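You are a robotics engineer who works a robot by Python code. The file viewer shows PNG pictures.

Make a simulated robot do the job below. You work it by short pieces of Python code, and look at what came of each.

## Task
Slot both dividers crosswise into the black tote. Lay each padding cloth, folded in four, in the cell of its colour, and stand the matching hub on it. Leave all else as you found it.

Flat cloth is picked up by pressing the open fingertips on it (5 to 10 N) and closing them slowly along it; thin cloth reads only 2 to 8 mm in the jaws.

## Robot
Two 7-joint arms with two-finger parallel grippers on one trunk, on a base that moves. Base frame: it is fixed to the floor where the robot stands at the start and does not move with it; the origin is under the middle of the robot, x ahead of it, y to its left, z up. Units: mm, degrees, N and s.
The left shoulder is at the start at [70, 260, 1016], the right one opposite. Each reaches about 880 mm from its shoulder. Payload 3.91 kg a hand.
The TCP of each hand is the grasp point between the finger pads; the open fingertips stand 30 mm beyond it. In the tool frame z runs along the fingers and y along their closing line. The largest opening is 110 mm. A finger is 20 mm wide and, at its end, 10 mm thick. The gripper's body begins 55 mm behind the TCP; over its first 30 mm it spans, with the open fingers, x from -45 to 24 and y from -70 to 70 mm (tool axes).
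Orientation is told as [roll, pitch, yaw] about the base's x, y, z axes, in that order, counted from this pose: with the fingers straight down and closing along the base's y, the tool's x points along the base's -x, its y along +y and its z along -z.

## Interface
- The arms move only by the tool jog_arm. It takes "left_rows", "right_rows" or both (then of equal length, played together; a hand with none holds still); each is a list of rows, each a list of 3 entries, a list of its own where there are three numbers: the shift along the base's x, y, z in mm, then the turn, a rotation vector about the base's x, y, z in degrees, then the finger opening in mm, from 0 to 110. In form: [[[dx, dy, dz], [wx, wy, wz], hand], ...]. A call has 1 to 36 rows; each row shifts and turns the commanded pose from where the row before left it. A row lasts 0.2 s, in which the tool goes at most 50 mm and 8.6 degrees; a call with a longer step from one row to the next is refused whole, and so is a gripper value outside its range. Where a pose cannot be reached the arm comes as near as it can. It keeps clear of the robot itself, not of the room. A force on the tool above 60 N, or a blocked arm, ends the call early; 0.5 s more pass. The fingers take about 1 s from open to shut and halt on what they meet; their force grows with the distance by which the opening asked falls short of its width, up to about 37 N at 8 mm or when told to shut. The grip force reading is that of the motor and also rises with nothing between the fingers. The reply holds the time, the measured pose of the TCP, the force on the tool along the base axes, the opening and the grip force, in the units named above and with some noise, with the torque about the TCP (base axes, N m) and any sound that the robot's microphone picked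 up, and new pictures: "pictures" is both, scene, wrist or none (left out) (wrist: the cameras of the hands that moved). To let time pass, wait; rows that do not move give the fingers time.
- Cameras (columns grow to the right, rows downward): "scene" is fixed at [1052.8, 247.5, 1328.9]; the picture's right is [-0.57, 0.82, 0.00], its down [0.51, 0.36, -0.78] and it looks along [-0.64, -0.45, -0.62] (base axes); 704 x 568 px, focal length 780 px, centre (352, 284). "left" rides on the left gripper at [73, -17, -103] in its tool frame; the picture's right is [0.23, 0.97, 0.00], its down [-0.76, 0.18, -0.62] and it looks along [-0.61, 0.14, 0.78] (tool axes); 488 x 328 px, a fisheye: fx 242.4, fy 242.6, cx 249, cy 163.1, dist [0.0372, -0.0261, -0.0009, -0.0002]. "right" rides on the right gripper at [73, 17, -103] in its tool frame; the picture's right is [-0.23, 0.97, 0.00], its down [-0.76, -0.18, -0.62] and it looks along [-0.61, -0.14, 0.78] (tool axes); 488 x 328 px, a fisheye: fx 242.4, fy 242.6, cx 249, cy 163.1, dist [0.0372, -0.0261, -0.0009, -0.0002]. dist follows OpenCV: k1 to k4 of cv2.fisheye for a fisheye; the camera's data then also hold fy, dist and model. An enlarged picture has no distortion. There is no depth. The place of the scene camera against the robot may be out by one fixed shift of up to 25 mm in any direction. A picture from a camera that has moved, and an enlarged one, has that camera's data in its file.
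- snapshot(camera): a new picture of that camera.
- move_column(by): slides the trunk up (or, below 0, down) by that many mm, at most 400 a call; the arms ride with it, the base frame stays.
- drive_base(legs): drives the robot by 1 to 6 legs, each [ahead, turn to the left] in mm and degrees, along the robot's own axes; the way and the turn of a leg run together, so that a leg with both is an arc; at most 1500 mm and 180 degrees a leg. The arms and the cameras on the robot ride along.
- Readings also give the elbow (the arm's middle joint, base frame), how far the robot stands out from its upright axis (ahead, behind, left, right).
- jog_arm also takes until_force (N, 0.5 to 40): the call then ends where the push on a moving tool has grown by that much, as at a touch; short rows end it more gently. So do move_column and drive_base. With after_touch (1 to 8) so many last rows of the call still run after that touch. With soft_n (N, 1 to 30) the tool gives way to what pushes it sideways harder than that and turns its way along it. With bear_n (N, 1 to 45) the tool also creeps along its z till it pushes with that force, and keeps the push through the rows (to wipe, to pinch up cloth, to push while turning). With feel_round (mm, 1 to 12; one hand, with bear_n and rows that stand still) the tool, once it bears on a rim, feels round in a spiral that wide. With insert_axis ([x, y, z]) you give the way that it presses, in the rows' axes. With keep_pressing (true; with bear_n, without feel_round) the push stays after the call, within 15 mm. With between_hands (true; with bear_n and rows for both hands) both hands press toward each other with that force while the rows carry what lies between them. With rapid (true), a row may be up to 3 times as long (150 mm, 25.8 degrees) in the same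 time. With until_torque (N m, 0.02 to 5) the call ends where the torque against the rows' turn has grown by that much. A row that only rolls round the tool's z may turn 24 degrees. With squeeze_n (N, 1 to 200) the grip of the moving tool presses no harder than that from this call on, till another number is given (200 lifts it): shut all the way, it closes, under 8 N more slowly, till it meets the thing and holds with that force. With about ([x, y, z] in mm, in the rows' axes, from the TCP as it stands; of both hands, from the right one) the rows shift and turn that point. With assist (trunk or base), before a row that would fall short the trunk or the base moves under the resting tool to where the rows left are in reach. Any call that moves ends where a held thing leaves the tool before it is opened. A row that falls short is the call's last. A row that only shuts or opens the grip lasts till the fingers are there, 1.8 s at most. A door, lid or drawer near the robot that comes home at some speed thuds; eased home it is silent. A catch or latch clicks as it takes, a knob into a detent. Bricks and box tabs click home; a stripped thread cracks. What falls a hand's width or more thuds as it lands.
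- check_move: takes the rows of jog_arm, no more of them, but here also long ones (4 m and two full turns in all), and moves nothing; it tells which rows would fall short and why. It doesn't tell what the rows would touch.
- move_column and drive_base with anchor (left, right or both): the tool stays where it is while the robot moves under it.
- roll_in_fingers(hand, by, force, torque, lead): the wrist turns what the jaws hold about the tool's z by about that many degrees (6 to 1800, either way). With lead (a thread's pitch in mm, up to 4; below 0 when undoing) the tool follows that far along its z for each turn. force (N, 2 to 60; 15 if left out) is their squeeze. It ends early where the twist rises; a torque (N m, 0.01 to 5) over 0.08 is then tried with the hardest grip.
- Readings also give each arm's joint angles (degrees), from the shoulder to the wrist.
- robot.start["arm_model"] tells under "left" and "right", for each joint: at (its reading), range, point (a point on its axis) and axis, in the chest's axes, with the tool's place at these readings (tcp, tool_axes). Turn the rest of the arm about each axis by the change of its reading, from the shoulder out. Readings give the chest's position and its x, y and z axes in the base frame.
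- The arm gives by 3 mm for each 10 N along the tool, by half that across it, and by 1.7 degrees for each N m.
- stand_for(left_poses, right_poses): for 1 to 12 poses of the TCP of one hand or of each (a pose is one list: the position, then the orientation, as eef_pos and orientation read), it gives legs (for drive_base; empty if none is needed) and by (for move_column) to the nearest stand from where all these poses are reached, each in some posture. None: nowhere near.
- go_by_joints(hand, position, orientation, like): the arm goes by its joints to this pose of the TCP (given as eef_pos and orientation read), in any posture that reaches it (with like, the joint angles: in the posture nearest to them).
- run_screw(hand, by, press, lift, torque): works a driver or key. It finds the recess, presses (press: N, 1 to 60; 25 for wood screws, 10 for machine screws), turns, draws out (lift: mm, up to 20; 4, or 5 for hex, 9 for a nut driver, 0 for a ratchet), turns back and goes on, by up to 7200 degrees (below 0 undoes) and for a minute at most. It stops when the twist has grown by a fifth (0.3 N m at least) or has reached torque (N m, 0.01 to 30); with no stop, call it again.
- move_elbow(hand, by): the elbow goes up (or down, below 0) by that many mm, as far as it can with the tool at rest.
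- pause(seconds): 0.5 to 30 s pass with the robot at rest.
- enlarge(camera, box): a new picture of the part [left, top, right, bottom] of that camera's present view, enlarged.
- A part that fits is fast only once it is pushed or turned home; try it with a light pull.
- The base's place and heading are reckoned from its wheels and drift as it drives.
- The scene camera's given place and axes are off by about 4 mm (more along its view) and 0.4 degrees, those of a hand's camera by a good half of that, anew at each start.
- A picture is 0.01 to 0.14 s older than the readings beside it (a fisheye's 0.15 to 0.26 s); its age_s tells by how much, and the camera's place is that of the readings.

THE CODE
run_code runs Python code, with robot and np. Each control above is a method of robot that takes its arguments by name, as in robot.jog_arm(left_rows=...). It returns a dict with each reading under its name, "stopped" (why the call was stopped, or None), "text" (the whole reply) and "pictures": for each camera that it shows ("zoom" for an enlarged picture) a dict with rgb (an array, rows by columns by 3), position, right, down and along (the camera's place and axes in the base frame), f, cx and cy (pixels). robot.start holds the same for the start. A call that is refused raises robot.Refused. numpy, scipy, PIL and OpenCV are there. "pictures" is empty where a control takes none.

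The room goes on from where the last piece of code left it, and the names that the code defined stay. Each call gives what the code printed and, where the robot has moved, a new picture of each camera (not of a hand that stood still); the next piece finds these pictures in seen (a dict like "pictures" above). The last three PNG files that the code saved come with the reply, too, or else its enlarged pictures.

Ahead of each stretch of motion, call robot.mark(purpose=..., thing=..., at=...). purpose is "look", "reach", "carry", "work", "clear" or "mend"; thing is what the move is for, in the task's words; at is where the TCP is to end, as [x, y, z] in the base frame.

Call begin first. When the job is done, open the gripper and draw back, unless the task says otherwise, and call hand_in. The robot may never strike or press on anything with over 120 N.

Request:
begin()

```text
The code runs in /workdir/runs/start0.
time_s: 0.0
left_eef_pos: [614.2, 119.5, 1042.8]
left_orientation: [0.0, 0.0, 0.0]
left_wrist_force: [0.0, 0.0, 0.0]
left_ft_torque: [0.0, 0.0, 0.0]
left_width: 110.0
left_finger_force: 0.0
left_joint angles: [131.1, -10.2, -145.3, 45.8, -83.1, 70.4, 128.2]
left_elbow: [365.0, 176.0, 1239.0]
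right_eef_pos: [555.2, -315.3, 923.2]
right_orientation: [0.0, 0.0, 0.0]
right_wrist_force: [0.0, 0.0, 0.0]
right_ft_torque: [0.0, 0.0, 0.0]
right_width: 110.0
right_finger_force: 0.0
right_joint angles: [129.3, 31.4, -127.3, 91.7, -74.8, 32.3, 143.7]
right_elbow: [342.0, -436.0, 1214.0]
trunk travel left (down, up): [-526.0, 414.0]
robot x, y, heading: [-2.7, -1.8, -0.0]
stands out: [670.0, 280.0, 330.0, 520.0]
chest position: [0.2, -0.1, 1015.7]
chest axes: [[1.0, 0.0, -0.0002], [0.0, 1.0, 0.0001], [0.0002, -0.0001, 1.0]]
at 0 s; pictures: scene, right, left
```

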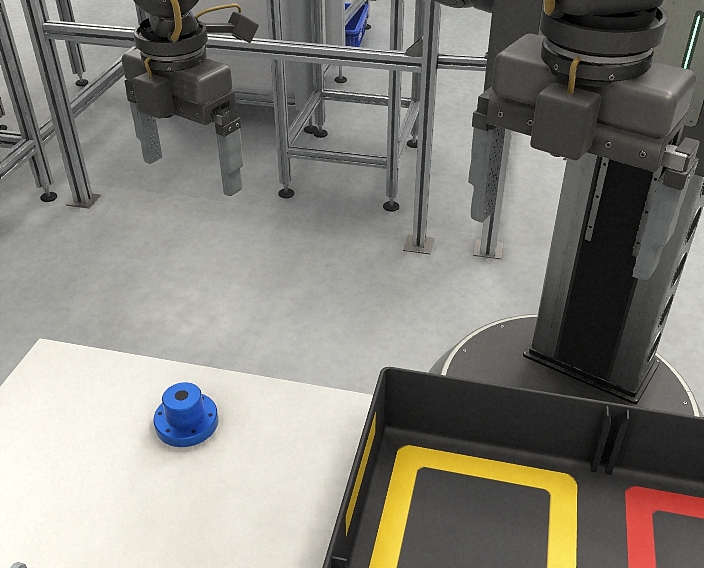

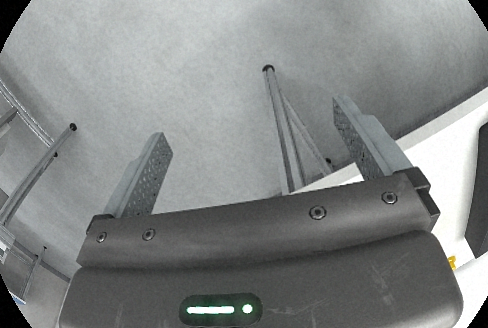

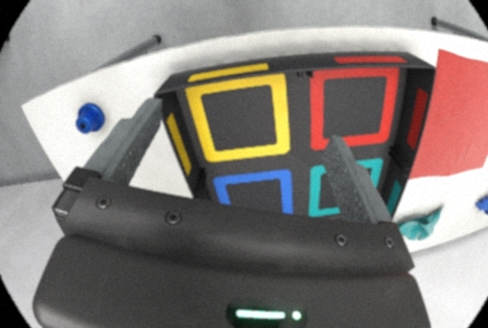

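```python
import json
s=robot.start
for k,v in s.items():
    if k=='pictures':
        for c,p in v.items():
            print(c,{kk:(vv if kk!='rgb' else vv.shape) for kk,vv in p.items()})
    elif k!='text': print(k,v)
print([m for m in dir(robot) if not m.startswith('_')])
```

```text
stopped None
time_s 0.0
left_eef_pos [614.2, 119.5, 1042.8]
left_orientation [0.0, 0.0, 0.0]
left_wrist_force [0.0, 0.0, 0.0]
left_ft_torque [0.0, 0.0, 0.0]
left_width 110.0
left_finger_force 0.0
left_joint angles [131.1, -10.2, -145.3, 45.8, -83.1, 70.4, 128.2]
left_elbow [365.0, 176.0, 1239.0]
right_eef_pos [555.2, -315.3, 923.2]
right_orientation [0.0, 0.0, 0.0]
right_wrist_force [0.0, 0.0, 0.0]
right_ft_torque [0.0, 0.0, 0.0]
right_width 110.0
right_finger_force 0.0
right_joint angles [129.3, 31.4, -127.3, 91.7, -74.8, 32.3, 143.7]
right_elbow [342.0, -436.0, 1214.0]
trunk travel left (down, up) [-526.0, 414.0]
robot x, y, heading [-2.7, -1.8, -0.0]
stands out [670.0, 280.0, 330.0, 520.0]
chest position [0.2, -0.1, 1015.7]
chest axes [[1.0, 0.0, -0.0002], [0.0, 1.0, 0.0001], [0.0002, -0.0001, 1.0]]
scene {'position': array([1052.8,  247.5, 1328.9]), 'right': array([-0.5734,  0.8193,  0.    ]), 'down': array([ 0.508 ,  0.3555, -0.7846]), 'along': array([-0.6428, -0.4498, -0.62  ]), 'f': 780.3, 'cx': 352.0, 'cy': 284.0, 'age_s': 0.071, 'rgb': (568, 704, 3)}
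right {'position': array([ 482.5, -298. , 1026.5]), 'right': array([2.285e-01, 9.735e-01, 9.000e-04]), 'down': array([ 0.7615, -0.1793,  0.6229]), 'along': array([ 0.6065, -0.1416, -0.7823]), 'f': 242.4, 'cx': 249.0, 'cy': 163.1, 'fy': 242.6, 'dist': array([ 0.0372, -0.0261, -0.0009, -0.0002]), 'model': 'fisheye', 'age_s': 0.237, 'rgb': (328, 488, 3)}
left {'position': array([ 540.6,  102.4, 1145.8]), 'right': array([-0.2257,  0.9742,  0.0012]), 'down': array([0.7621, 0.1758, 0.6232]), 'along': array([ 0.6069,  0.1416, -0.782 ]), 'f': 242.4, 'cx': 249.0, 'cy': 163.1, 'fy': 242.6, 'dist': array([ 0.0372, -0.0261, -0.0009, -0.0002]), 'model': 'fisheye', 'age_s': 0.218, 'rgb': (328, 488, 3)}
arm_model {'left': {'at': [131.09, -10.2, -145.35, 45.8, -83.07, 70.42, 128.19], 'range': [[-66.0, 170.0], [-23.0, 147.0], [-147.0, 147.0], [2.0, 144.0], [-84.0, 84.0], [-115.0, 115.0], [-172.0, 172.0]], 'point': [[69.8, 187.9, 0.1], [69.8, 260.3, 0.1], [154.0, 240.2, 73.5], [364.8, 176.0, 223.6], [568.6, 62.4, 243.4], [613.8, 119.8, 217.4], [613.8, 119.8, 162.4]], 'axis': [[0.0, -1.0, 0.0001], [-0.6574, 0.0001, 0.7535], [-0.7416, 0.177, -0.647], [0.4836, 0.8096, -0.3328], [-0.2075, -0.2633, -0.9421], [-0.7858, 0.6185, 0.0002], [0.0003, 0.0, 1.0]], 'slides': [False, False, False, False, False, False, False], 'tcp': [613.7, 119.8, 27.4], 'tool_axes': [[-1.0, 0.0003, 0.0003], [0.0003, 1.0, 0.0], [-0.0003, 0.0, -1.0]]}, 'right': {'at': [129.29, 31.4, -127.27, 91.7, -74.79, 32.32, 143.68], 'range': [[-66.0, 170.0], [-23.0, 147.0], [-147.0, 147.0], [2.0, 144.0], [-84.0, 84.0], [-115.0, 115.0], [-172.0, 172.0]], 'point': [[69.8, -187.7, 0.1], [69.8, -260.0, 0.1], [144.8, -319.2, 61.5], [341.6, -436.1, 198.3], [521.5, -290.5, 163.4], [554.9, -315.0, 97.9], [554.9, -315.0, 42.9]], 'axis': [[0.0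, -1.0, 0.0001], [0.6334, -0.0001, -0.7738], [0.6605, -0.521, 0.5407], [-0.26, 0.5169, 0.8156], [0.6811, -0.5006, 0.5344], [0.5923, 0.8057, -0.0002], [-0.0003, 0.0, -1.0]], 'slides': [False, False, False, False, False, False, False], 'tcp': [554.8, -315.0, -92.1], 'tool_axes': [[-1.0, 0.0, 0.0003], [0.0, 1.0, 0.0], [-0.0003, 0.0, -1.0]]}}
['Refused', 'start']
at 0 s; pictures: none, as the robot has not moved
```

```python
import cv2, numpy as np
from PIL import Image
from scipy.spatial.transform import Rotation as Rot
np.set_printoptions(precision=1,suppress=True)
def save(img,name,scale=1):
    im=Image.fromarray(np.asarray(img).astype(np.uint8))
    if scale!=1: im=im.resize((int(im.width*scale),int(im.height*scale)),Image.BICUBIC)
    im.save(name)
def ray(p,u,v):
    x=(u-p['cx'])/p['f']; y=(v-p['cy'])/p.get('fy',p['f'])
    if p.get('model')=='fisheye':
        td=np.hypot(x,y); k=p['dist']; t=td
        for i in range(20):
            f=t*(1+k[0]*t**2+k[1]*t**4+k[2]*t**6+k[3]*t**8)-td
            df=1+3*k[0]*t**2+5*k[1]*t**4+7*k[2]*t**6+9*k[3]*t**8
            t-=f/df
        s=np.sin(t)/td if td>1e-9 else 1
        d=x*s*np.array(p['right'])+y*s*np.array(p['down'])+np.cos(t)*np.array(p['along'])
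    else:
        d=x*np.array(p['right'])+y*np.array(p['down'])+np.array(p['along'])
    return d/np.linalg.norm(d)
def onz(p,u,v,z):
    d=ray(p,u,v); o=np.array(p['position'],float)
    return o+d*(z-o[2])/d[2]
def proj(p,P):
    P=np.asarray(P,float); q=P-np.array(p['position'])
    x=q@np.array(p['right']); y=q@np.array(p['down']); z=q@np.array(p['along'])
    if p.get('model')=='fisheye':
        r=np.hypot(x,y); t=np.arctan2(r,z); k=p['dist']
        td=t*(1+k[0]*t**2+k[1]*t**4+k[2]*t**6+k[3]*t**8)
        s=td/np.maximum(r,1e-9)
        return np.stack([p['cx']+p['f']*x*s,p['cy']+p['fy']*y*s],-1)
    return np.stack([p['cx']+p['f']*x/z,p['cy']+p.get('fy',p['f'])*y/z],-1)
def tri(*obs):
    A=np.zeros((3,3));b=np.zeros(3)
    for p,u,v in obs:
        d=ray(p,u,v);M=np.eye(3)-np.outer(d,d);A+=M;b+=M@np.array(p['position'])
    X=np.linalg.solve(A,b)
    return X,[np.round(proj(p,X)-np.array([u,v]),1) for p,u,v in obs]
def ortho(p,z,xr,yr,res=1.0,grid=50):
    # top view: up=+x, left=+y
    xs=np.arange(xr[1],xr[0],-res); ys=np.arange(yr[1],yr[0],-res)
    X,Y=np.meshgrid(xs,ys,indexing='ij')
    P=np.stack([X,Y,np.full_like(X,z)],-1).astype(float)
    uv=proj(p,P).astype(np.float32)
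    im=cv2.remap(np.ascontiguousarray(p['rgb']),uv[...,0],uv[...,1],cv2.INTER_CUBIC)
    zz=(P-np.array(p['position']))@np.array(p['along'])
    if p.get('model')!='fisheye': im[zz<0]=0
    im=np.ascontiguousarray(im)
    if grid:
        for x in np.arange(np.ceil(xr[0]/grid)*grid,xr[1],grid):
            r=int(round((xr[1]-x)/res)); cv2.line(im,(0,r),(8,r),(255,0,255),1); cv2.putText(im,str(int(x)),(9,r+4),0,0.35,(255,0,255),1)
            for y in np.arange(np.ceil(yr[0]/grid)*grid,yr[1],grid):
                c=int(round((yr[1]-y)/res)); cv2.circle(im,(c,r),1,(255,0,255),-1)
        for y in np.arange(np.ceil(yr[0]/grid)*grid,yr[1],grid):
            c=int(round((yr[1]-y)/res)); cv2.line(im,(c,0),(c,8),(255,0,255),1); cv2.putText(im,str(int(y)),(c-12,18),0,0.35,(255,0,255),1)
    return im
P0=robot.start['pictures']
l0=robot.snapshot(camera='left')
print(l0.keys())
save(l0['pictures']['left']['rgb'],'a.png',2.5)
r0=robot.snapshot(camera='right')
save(r0['pictures']['right']['rgb'],'b.png',2.5)
s0=robot.snapshot(camera='scene')
save(s0['pictures']['scene']['rgb'],'c.png',2)
```

```text
dict_keys(['stopped', 'text', 'taken', 'pictures'])
at 0 s; pictures: a.png, b.png, c.png
```

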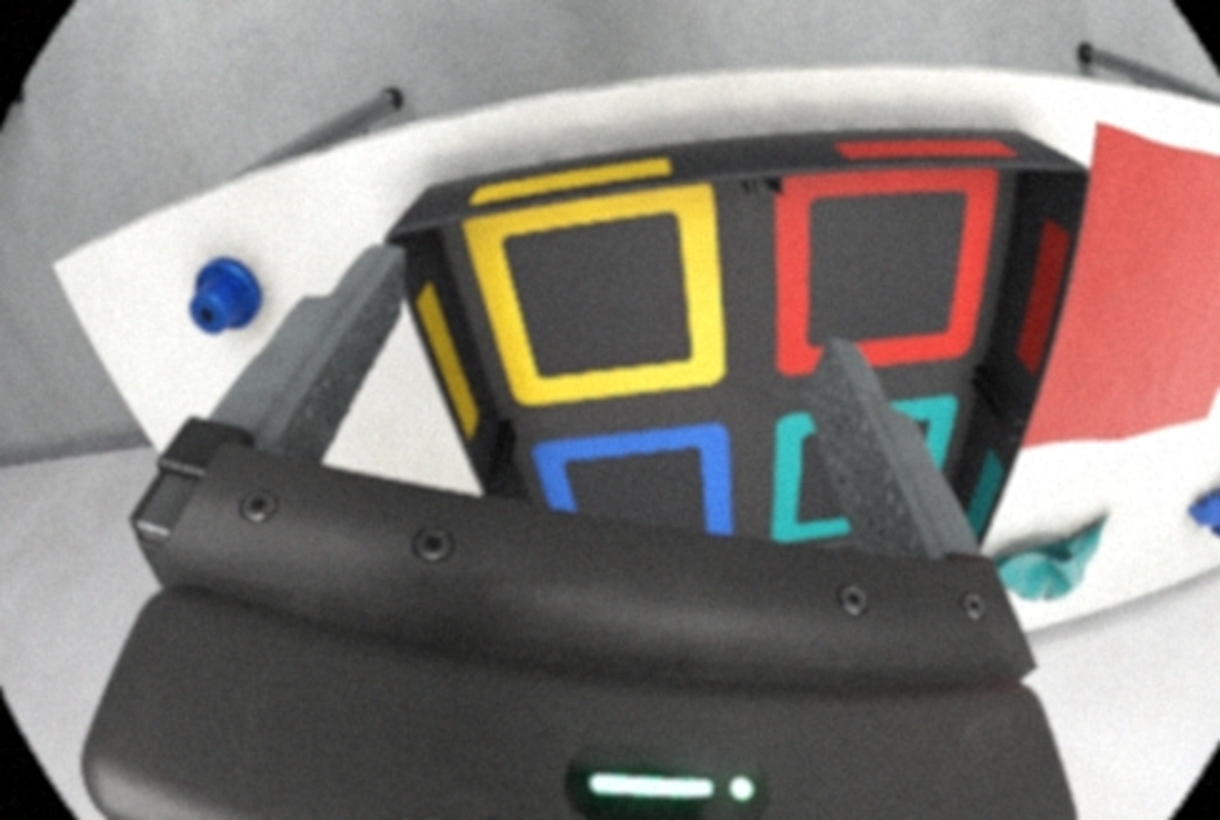

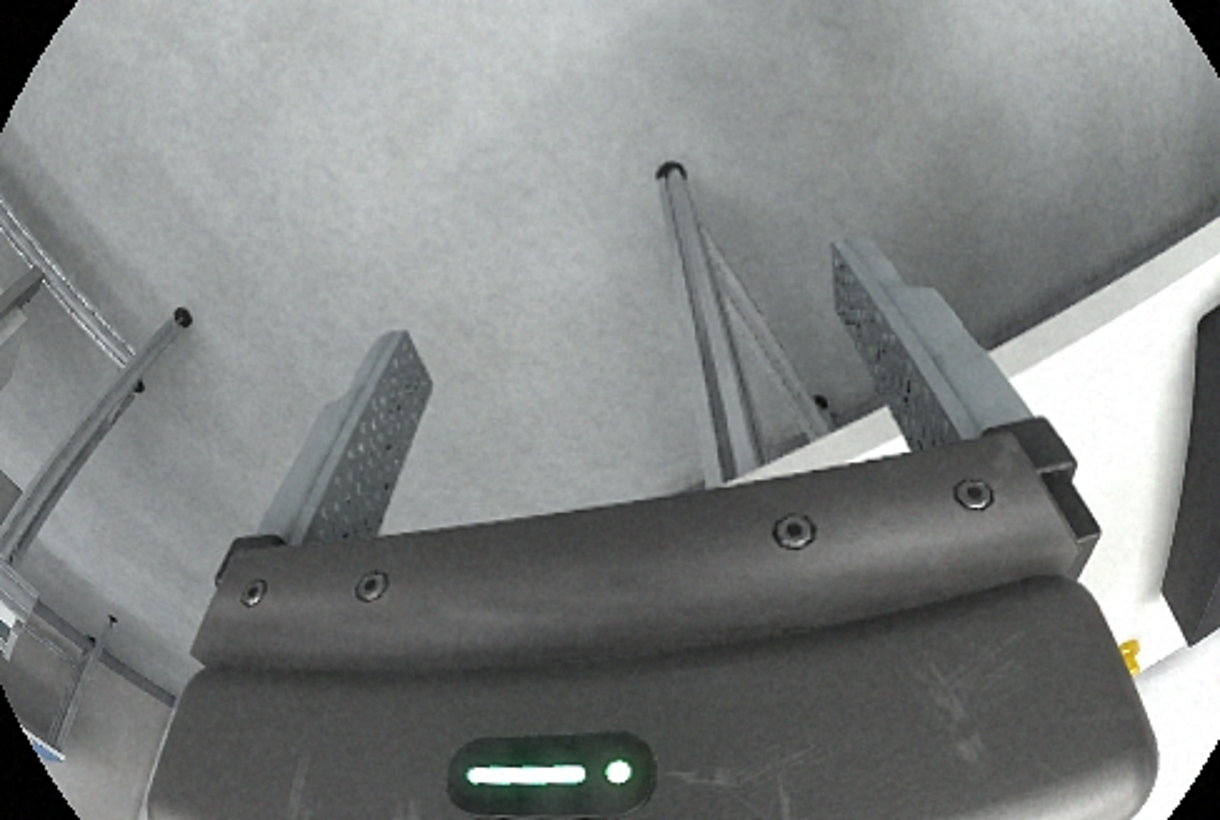

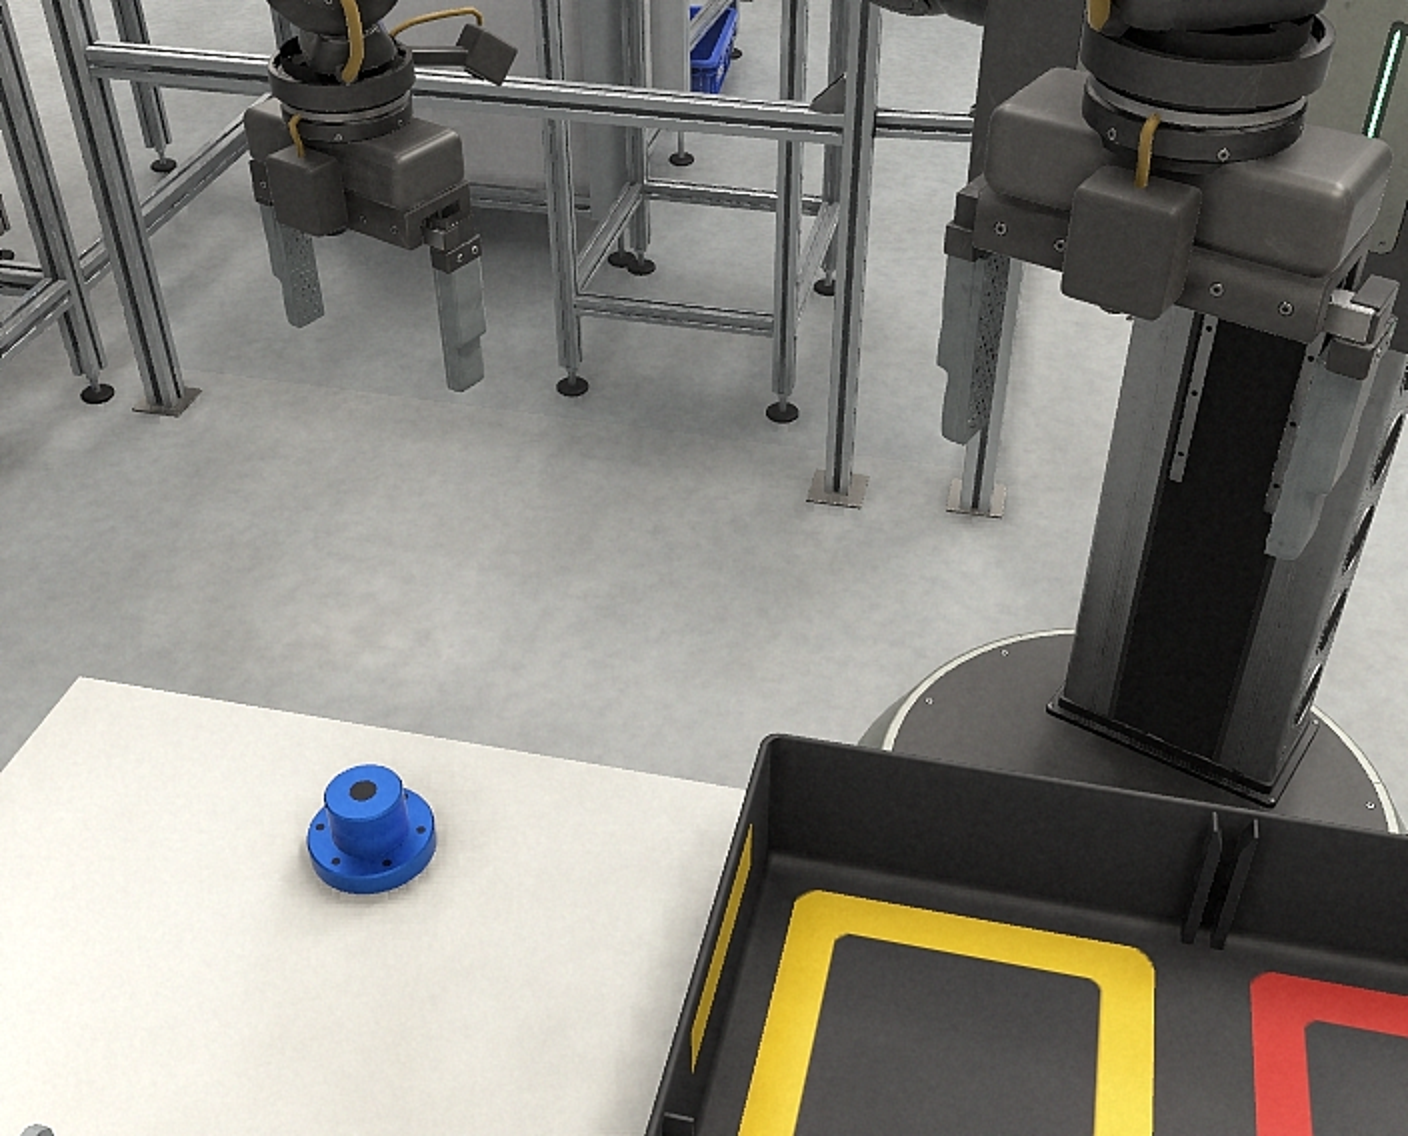

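```python
L=l0['pictures']['left'];R_=r0['pictures']['right'];S=s0['pictures']['scene']
print('table corner',tri((S,79/2,677/2),(L,55/2.5,263/2.5)))
print('hub top',tri((S,363/2,790/2),(L,206/2.5,315/2.5)))
print('tote corner',tri((S,768/2,735/2),(L,392/2.5,237/2.5)))
print('yellow inner near right',tri((S,838/2,934/2),(L,503/2.5,238/2.5)))
print('yellow inner near left',tri((S,1100/2,981/2),(L,679/2.5,211/2.5)))
print('red inner near right',tri((S,1305/2,1021/2),(L,810/2.5,199/2.5)))
```

```text
table corner (array([ 762.5, -329.3,  806.6]), [array([2.2, 3.5]), array([-1.7,  0.5])])
hub top (array([ 760.1, -130.2,  846.3]), [array([2.4, 2.7]), array([-1.7,  0.4])])
tote corner (array([667.9,  14.5, 885.3]), [array([5. , 3.3]), array([-3.9,  0.6])])
yellow inner near right (array([688.5,  62.5, 818. ]), [array([3.5, 1.6]), array([-2.1,  0.2])])
yellow inner near left (array([649.6, 158.5, 819.4]), [array([2.8, 0.6]), array([-1.5,  0.1])])
red inner near right (array([622.1, 229.9, 819.8]), [array([1.8, 0.1]), array([-0.8, -0. ])])
at 0 s; pictures: none, as the robot has not moved
```

```python
imgs=[robot.snapshot(camera='left')['pictures']['left']['rgb'].astype(float) for i in range(4)]
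La=dict(L);La['rgb']=np.mean(imgs,0).astype(np.uint8)
save(ortho(La,810,(300,1400),(-450,1200),1.5,100),'a.png')
save(ortho(S,810,(500,1100),(-450,400),0.8,50),'b.png')
```

```text
at 0 s; pictures: a.png, b.png
```

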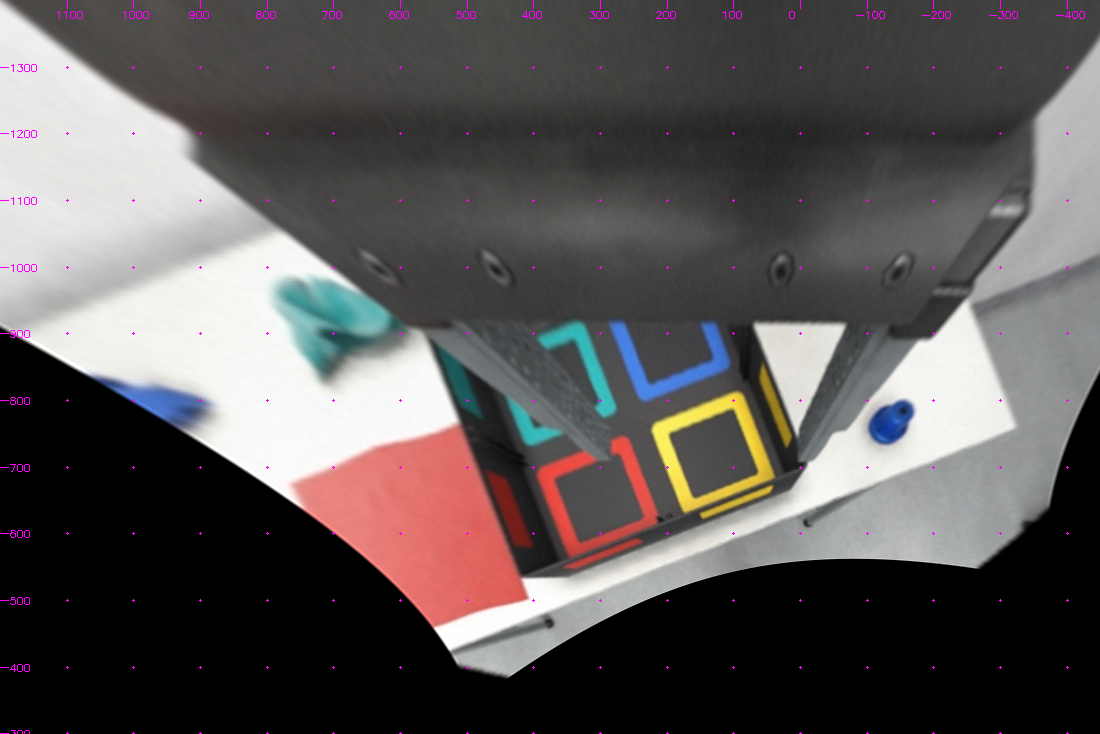

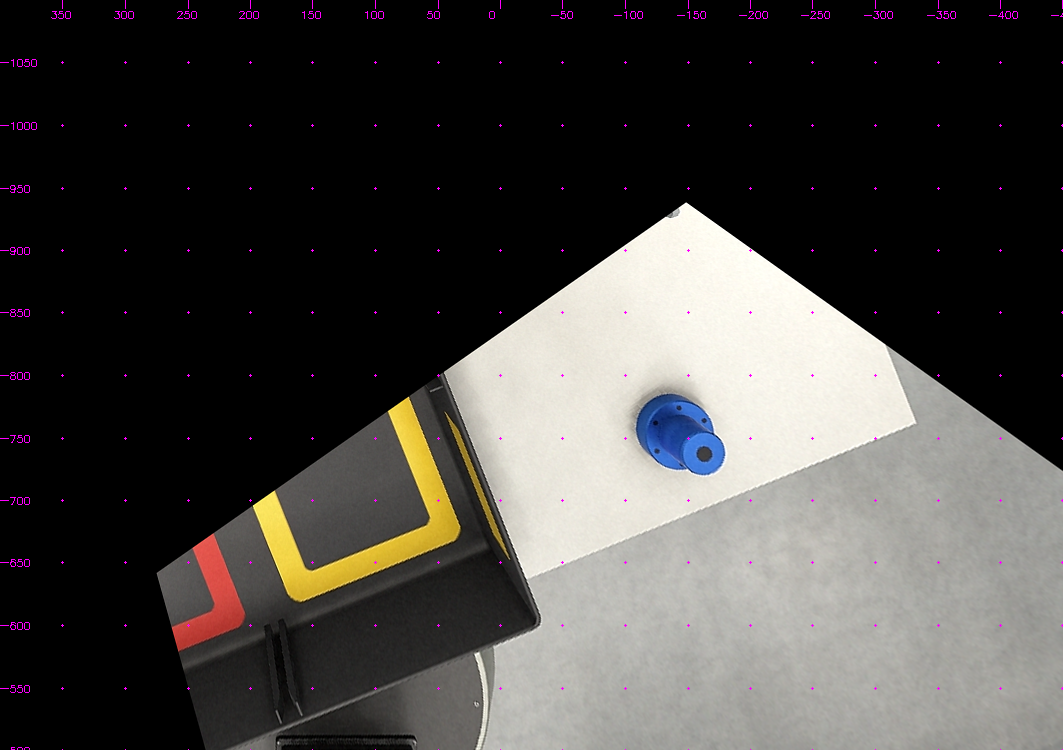

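```python
TH=np.radians(21.6)
U=np.array([np.cos(TH),np.sin(TH),0]);V=np.array([-np.sin(TH),np.cos(TH),0]);Z=np.array([0,0,1.])
def W(u,v,z): return u*U+v*V+z*Z
def T(P): P=np.asarray(P,float); return np.stack([P@U,P@V,P[...,2]],-1)
R0=np.diag([-1.,1,-1])
def rpy2R(o): return Rot.from_euler('xyz',o,degrees=True).as_matrix()@R0
def R2rpy(Rm): return Rot.from_matrix(Rm@R0.T).as_euler('xyz',degrees=True)
ST={}
def upd(r):
    for k,v in r.items():
        if k not in('pictures','text'): ST[k]=v
    return r
upd(robot.start)
def show(r=None):
    if r is not None and r.get('stopped'): print('STOPPED:',r['stopped'])
    for h in('left','right'):
        print(h,'T',T(ST[h+'_eef_pos']),'rpy',ST[h+'_orientation'],'w',ST[h+'_width'],'gf',ST[h+'_finger_force'],'F',ST[h+'_wrist_force'],'J',ST[h+'_joint angles'])
    b=ST['robot x, y, heading'];print('base T',T([b[0],b[1],0])[:2],b[2],'chest z',ST['chest position'][2],'t',ST['time_s'])
def orthoT(p,z,ur,vr,res=1.0,grid=50):
    us=np.arange(ur[1],ur[0],-res); vs=np.arange(vr[1],vr[0],-res)
    A,B=np.meshgrid(us,vs,indexing='ij')
    P=A[...,None]*U+B[...,None]*V+z*Z
    uv=proj(p,P).astype(np.float32)
    im=cv2.remap(np.ascontiguousarray(p['rgb']),uv[...,0],uv[...,1],cv2.INTER_CUBIC)
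    zz=(P-np.array(p['position']))@np.array(p['along'])
    im[zz<0]=0
    im=np.ascontiguousarray(im)
    if grid:
        for x in np.arange(np.ceil(ur[0]/grid)*grid,ur[1],grid):
            r=int(round((ur[1]-x)/res)); cv2.line(im,(0,r),(8,r),(255,0,255),1); cv2.putText(im,str(int(x)),(9,r+4),0,0.4,(255,0,255),1)
            for y in np.arange(np.ceil(vr[0]/grid)*grid,vr[1],grid):
                c=int(round((vr[1]-y)/res)); cv2.circle(im,(c,r),1,(255,0,255),-1)
        for y in np.arange(np.ceil(vr[0]/grid)*grid,vr[1],grid):
            c=int(round((vr[1]-y)/res)); cv2.line(im,(c,0),(c,8),(255,0,255),1); cv2.putText(im,str(int(y)),(c-12,20),0,0.4,(255,0,255),1)
    return im
def snap(cam,n=1):
    ps=[robot.snapshot(camera=cam)['pictures'][cam] for i in range(n)]
    p=dict(ps[-1]); p['rgb']=np.mean([q['rgb'].astype(float) for q in ps],0).round().astype(np.uint8)
    for k in('position','right','down','along'): p[k]=np.mean([q[k] for q in ps],0)
    return p
n=8
lr=[[[-70/n,230/n,0],[0,0,0],110]]*n
rr=[[[-20/n,30/n,130/n],[0,0,0],110]]*n
print(robot.check_move(left_rows=lr,right_rows=rr)['text'])
robot.mark(purpose='look',thing='dividers, cloths and hubs on the table',at=[544,350,1243])
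r=upd(robot.jog_arm(left_rows=lr,right_rows=rr));show(r)
A1L=snap('left',3);A1R=snap('right',2)
r=upd(robot.move_column(by=200));show(r)
r=upd(robot.drive_base(legs=[[0,21.6]]));show(r)
A2L=snap('left',3);A2R=snap('right',2)
save(A2L['rgb'],'a.png',2.5);save(A2R['rgb'],'b.png',2.5)
```

```text
every row is in reach
left T [ 634.   125.8 1043.3] rpy [0.0, 0.1, 0.0] w 110.0 gf 0.0 F [0.0, -0.1, -0.4] J [145.3, 24.2, -143.6, 81.4, -76.9, 51.2, 129.0]
right T [ 392.8 -461.4 1053. ] rpy [0.0, 0.1, 0.0] w 110.0 gf 0.1 F [0.1, 0.0, 0.1] J [145.5, 20.5, -136.8, 85.0, -76.2, 52.1, 138.9]
base T [-3.2 -0.7] -0.0 chest z 1015.2 t 2.8
left T [ 634.9  125.8 1242. ] rpy [0.0, 0.1, -0.1] w 110.0 gf 0.0 F [0.1, -0.4, -0.2] J [145.3, 24.2, -143.9, 81.7, -76.2, 51.3, 129.3]
right T [ 393.2 -461.3 1252.3] rpy [0.0, 0.1, 0.0] w 110.0 gf 0.1 F [0.2, 0.0, 0.2] J [145.4, 20.6, -136.7, 85.2, -76.1, 51.8, 139.1]
base T [-3.2 -0.7] -0.0 chest z 1215.6 t 5.8
left T [ 541.5  352.3 1243.7] rpy [0.1, 0.0, 21.9] w 110.0 gf 0.2 F [-0.4, -0.2, -0.2] J [145.4, 24.1, -143.9, 81.5, -76.4, 51.4, 129.2]
right T [ 536.2 -283.1 1252.9] rpy [0.1, 0.1, 21.9] w 110.0 gf 0.0 F [0.1, -0.3, 0.1] J [145.5, 20.6, -136.7, 85.2, -76.3, 51.9, 139.0]
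base T [-4.7  0. ] 21.9 chest z 1215.7 t 7.5
at 8 s; pictures: scene, right, left, a.png, b.png
```

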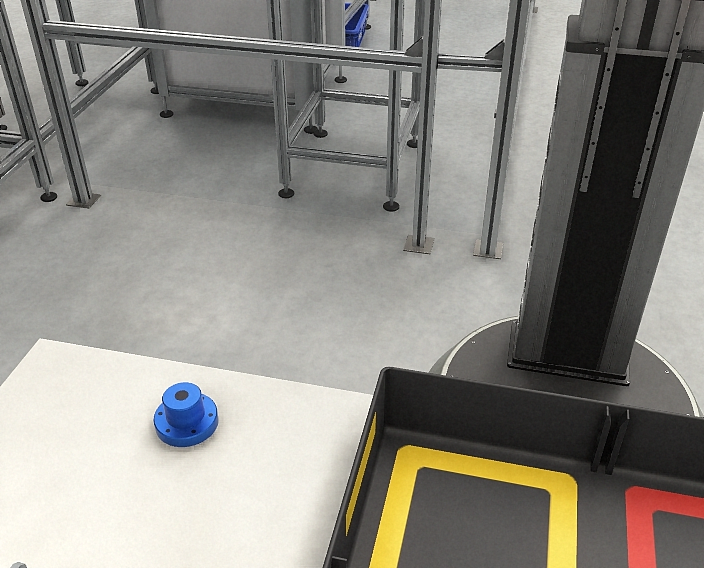

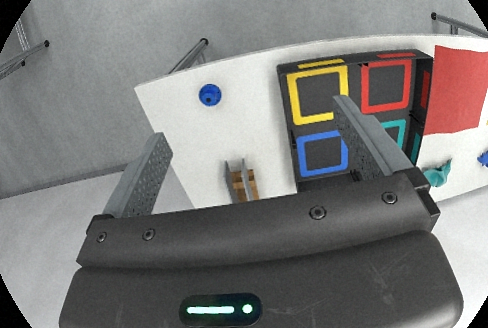

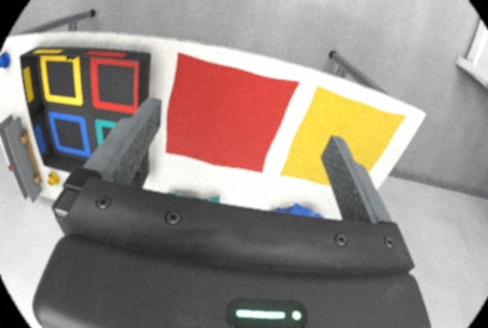

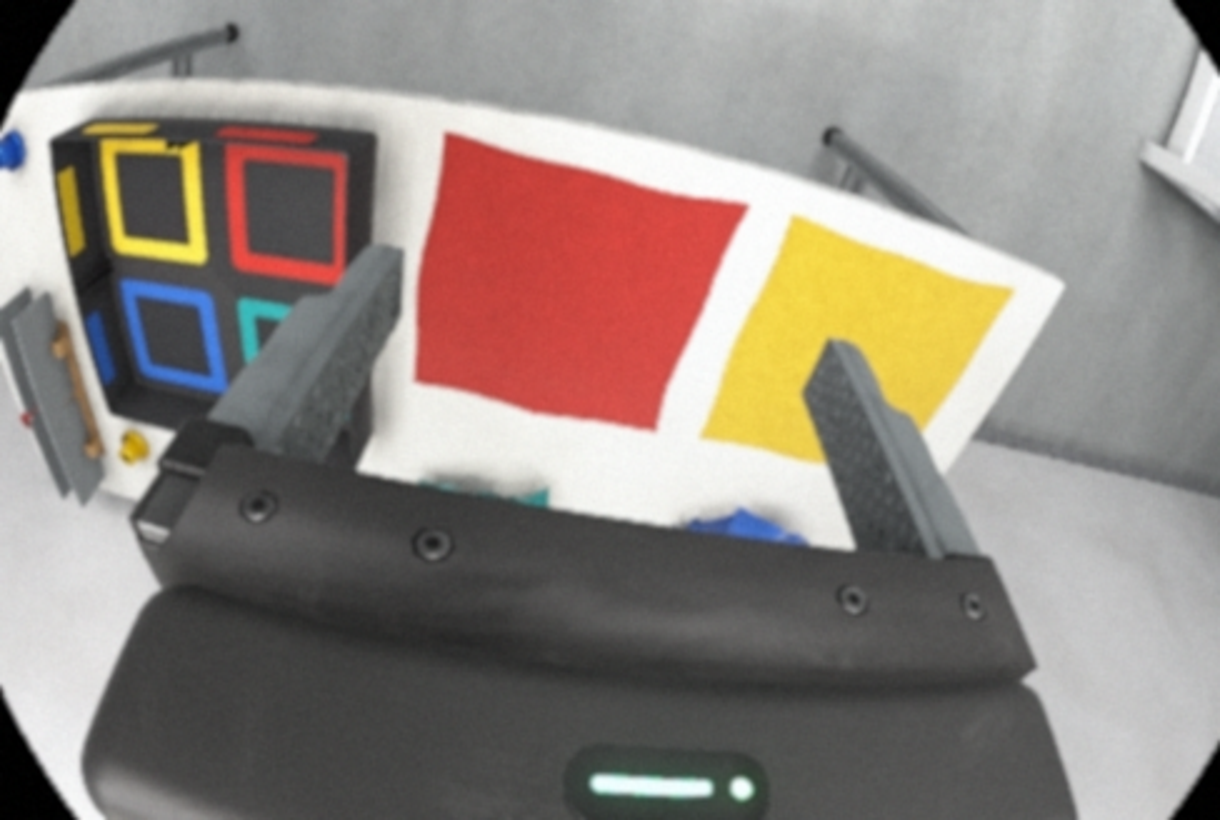

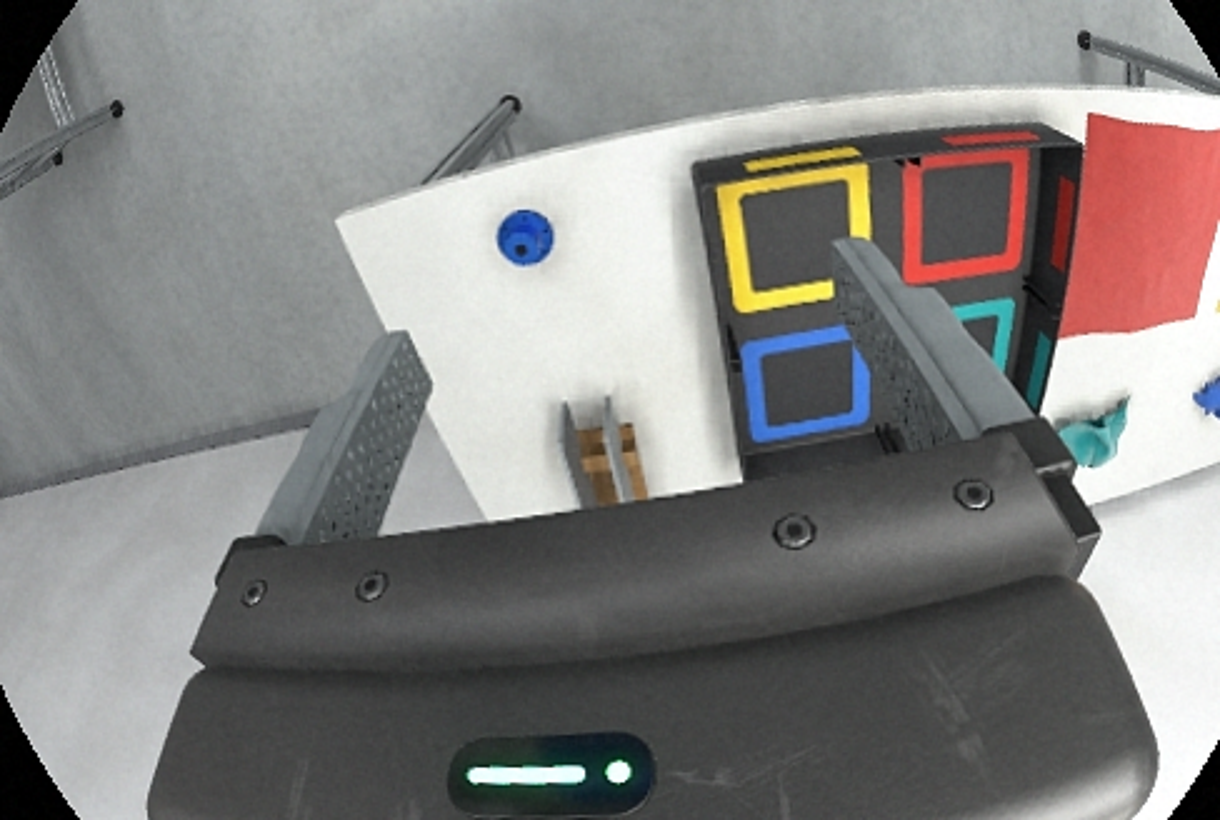

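```python
save(orthoT(A2L,810,(450,1350),(-650,1000),1.3,100),'a.png')
save(orthoT(A2R,810,(450,1350),(-650,1000),1.3,100),'b.png')
e=robot.enlarge(camera='left',box=[0,100,90,220]);save(e['pictures']['zoom']['rgb'],'c.png')
print({k:(v if k!='rgb' else v.shape) for k,v in e['pictures']['zoom'].items()})
```

```text
{'position': array([ 311.9,  483.7, 1346.6]), 'right': array([-0.6,  0.8,  0. ]), 'down': array([0.6, 0.4, 0.6]), 'along': array([ 0.5,  0.4, -0.8]), 'f': 520.6, 'cx': 882.7, 'cy': 255.7, 'age_s': 0.209, 'rgb': (488, 488, 3)}
at 8 s; pictures: a.png, b.png, c.png
```

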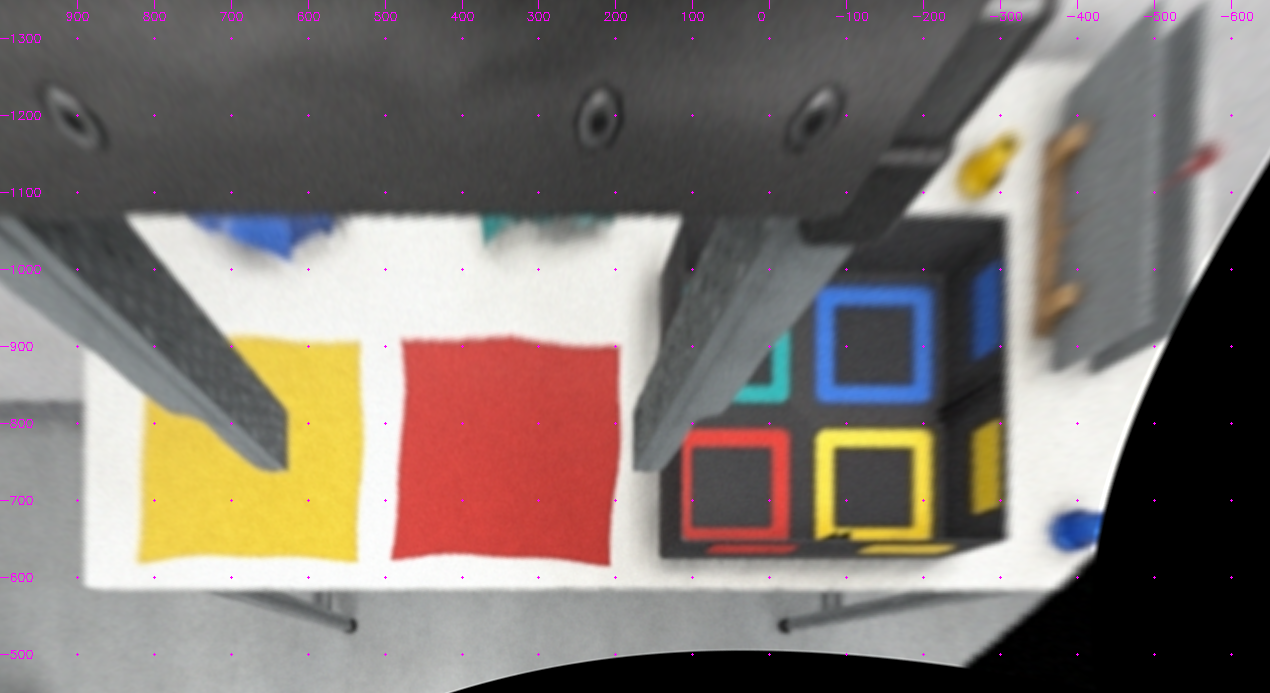

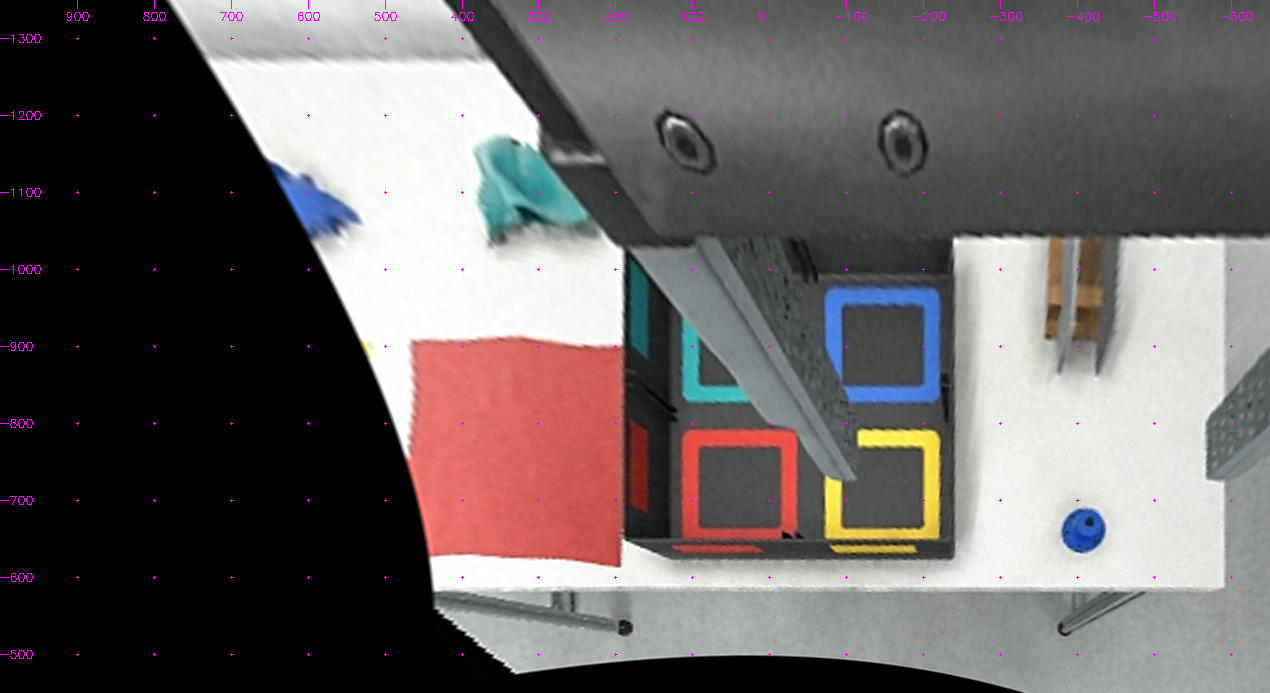

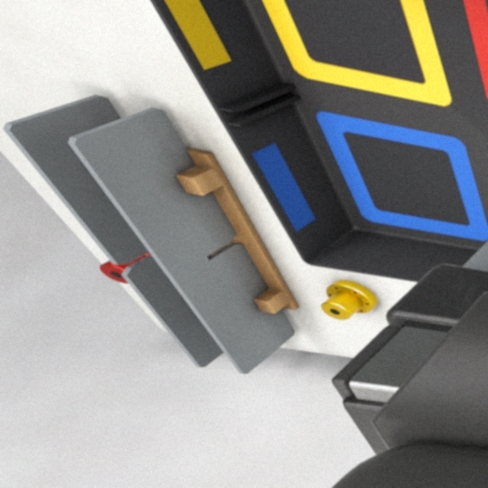

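```python
import time
def zoom(cam,box):
    return robot.enlarge(camera=cam,box=[int(b) for b in box])['pictures']['zoom']
def zoomat(cam,p,Pt,half=40):
    u,v=proj(p,W(*Pt)); w,h=p['rgb'].shape[1],p['rgb'].shape[0]
    u=np.clip(u,half,w-half);v=np.clip(v,half,h-half)
    return zoom(cam,[u-half,v-half,u+half,v+half])
t=time.time()
z1=zoom('right',[190,130,290,230]);save(z1['rgb'],'a.png',2)
z2=zoom('right',[400,130,488,218]);save(z2['rgb'],'b.png',2)
z3=zoom('left',[0,110,70,210]);save(z3['rgb'],'c.png',2)
print(time.time()-t)
```

```text
3.137648105621338
at 8 s; pictures: a.png, b.png, c.png
```

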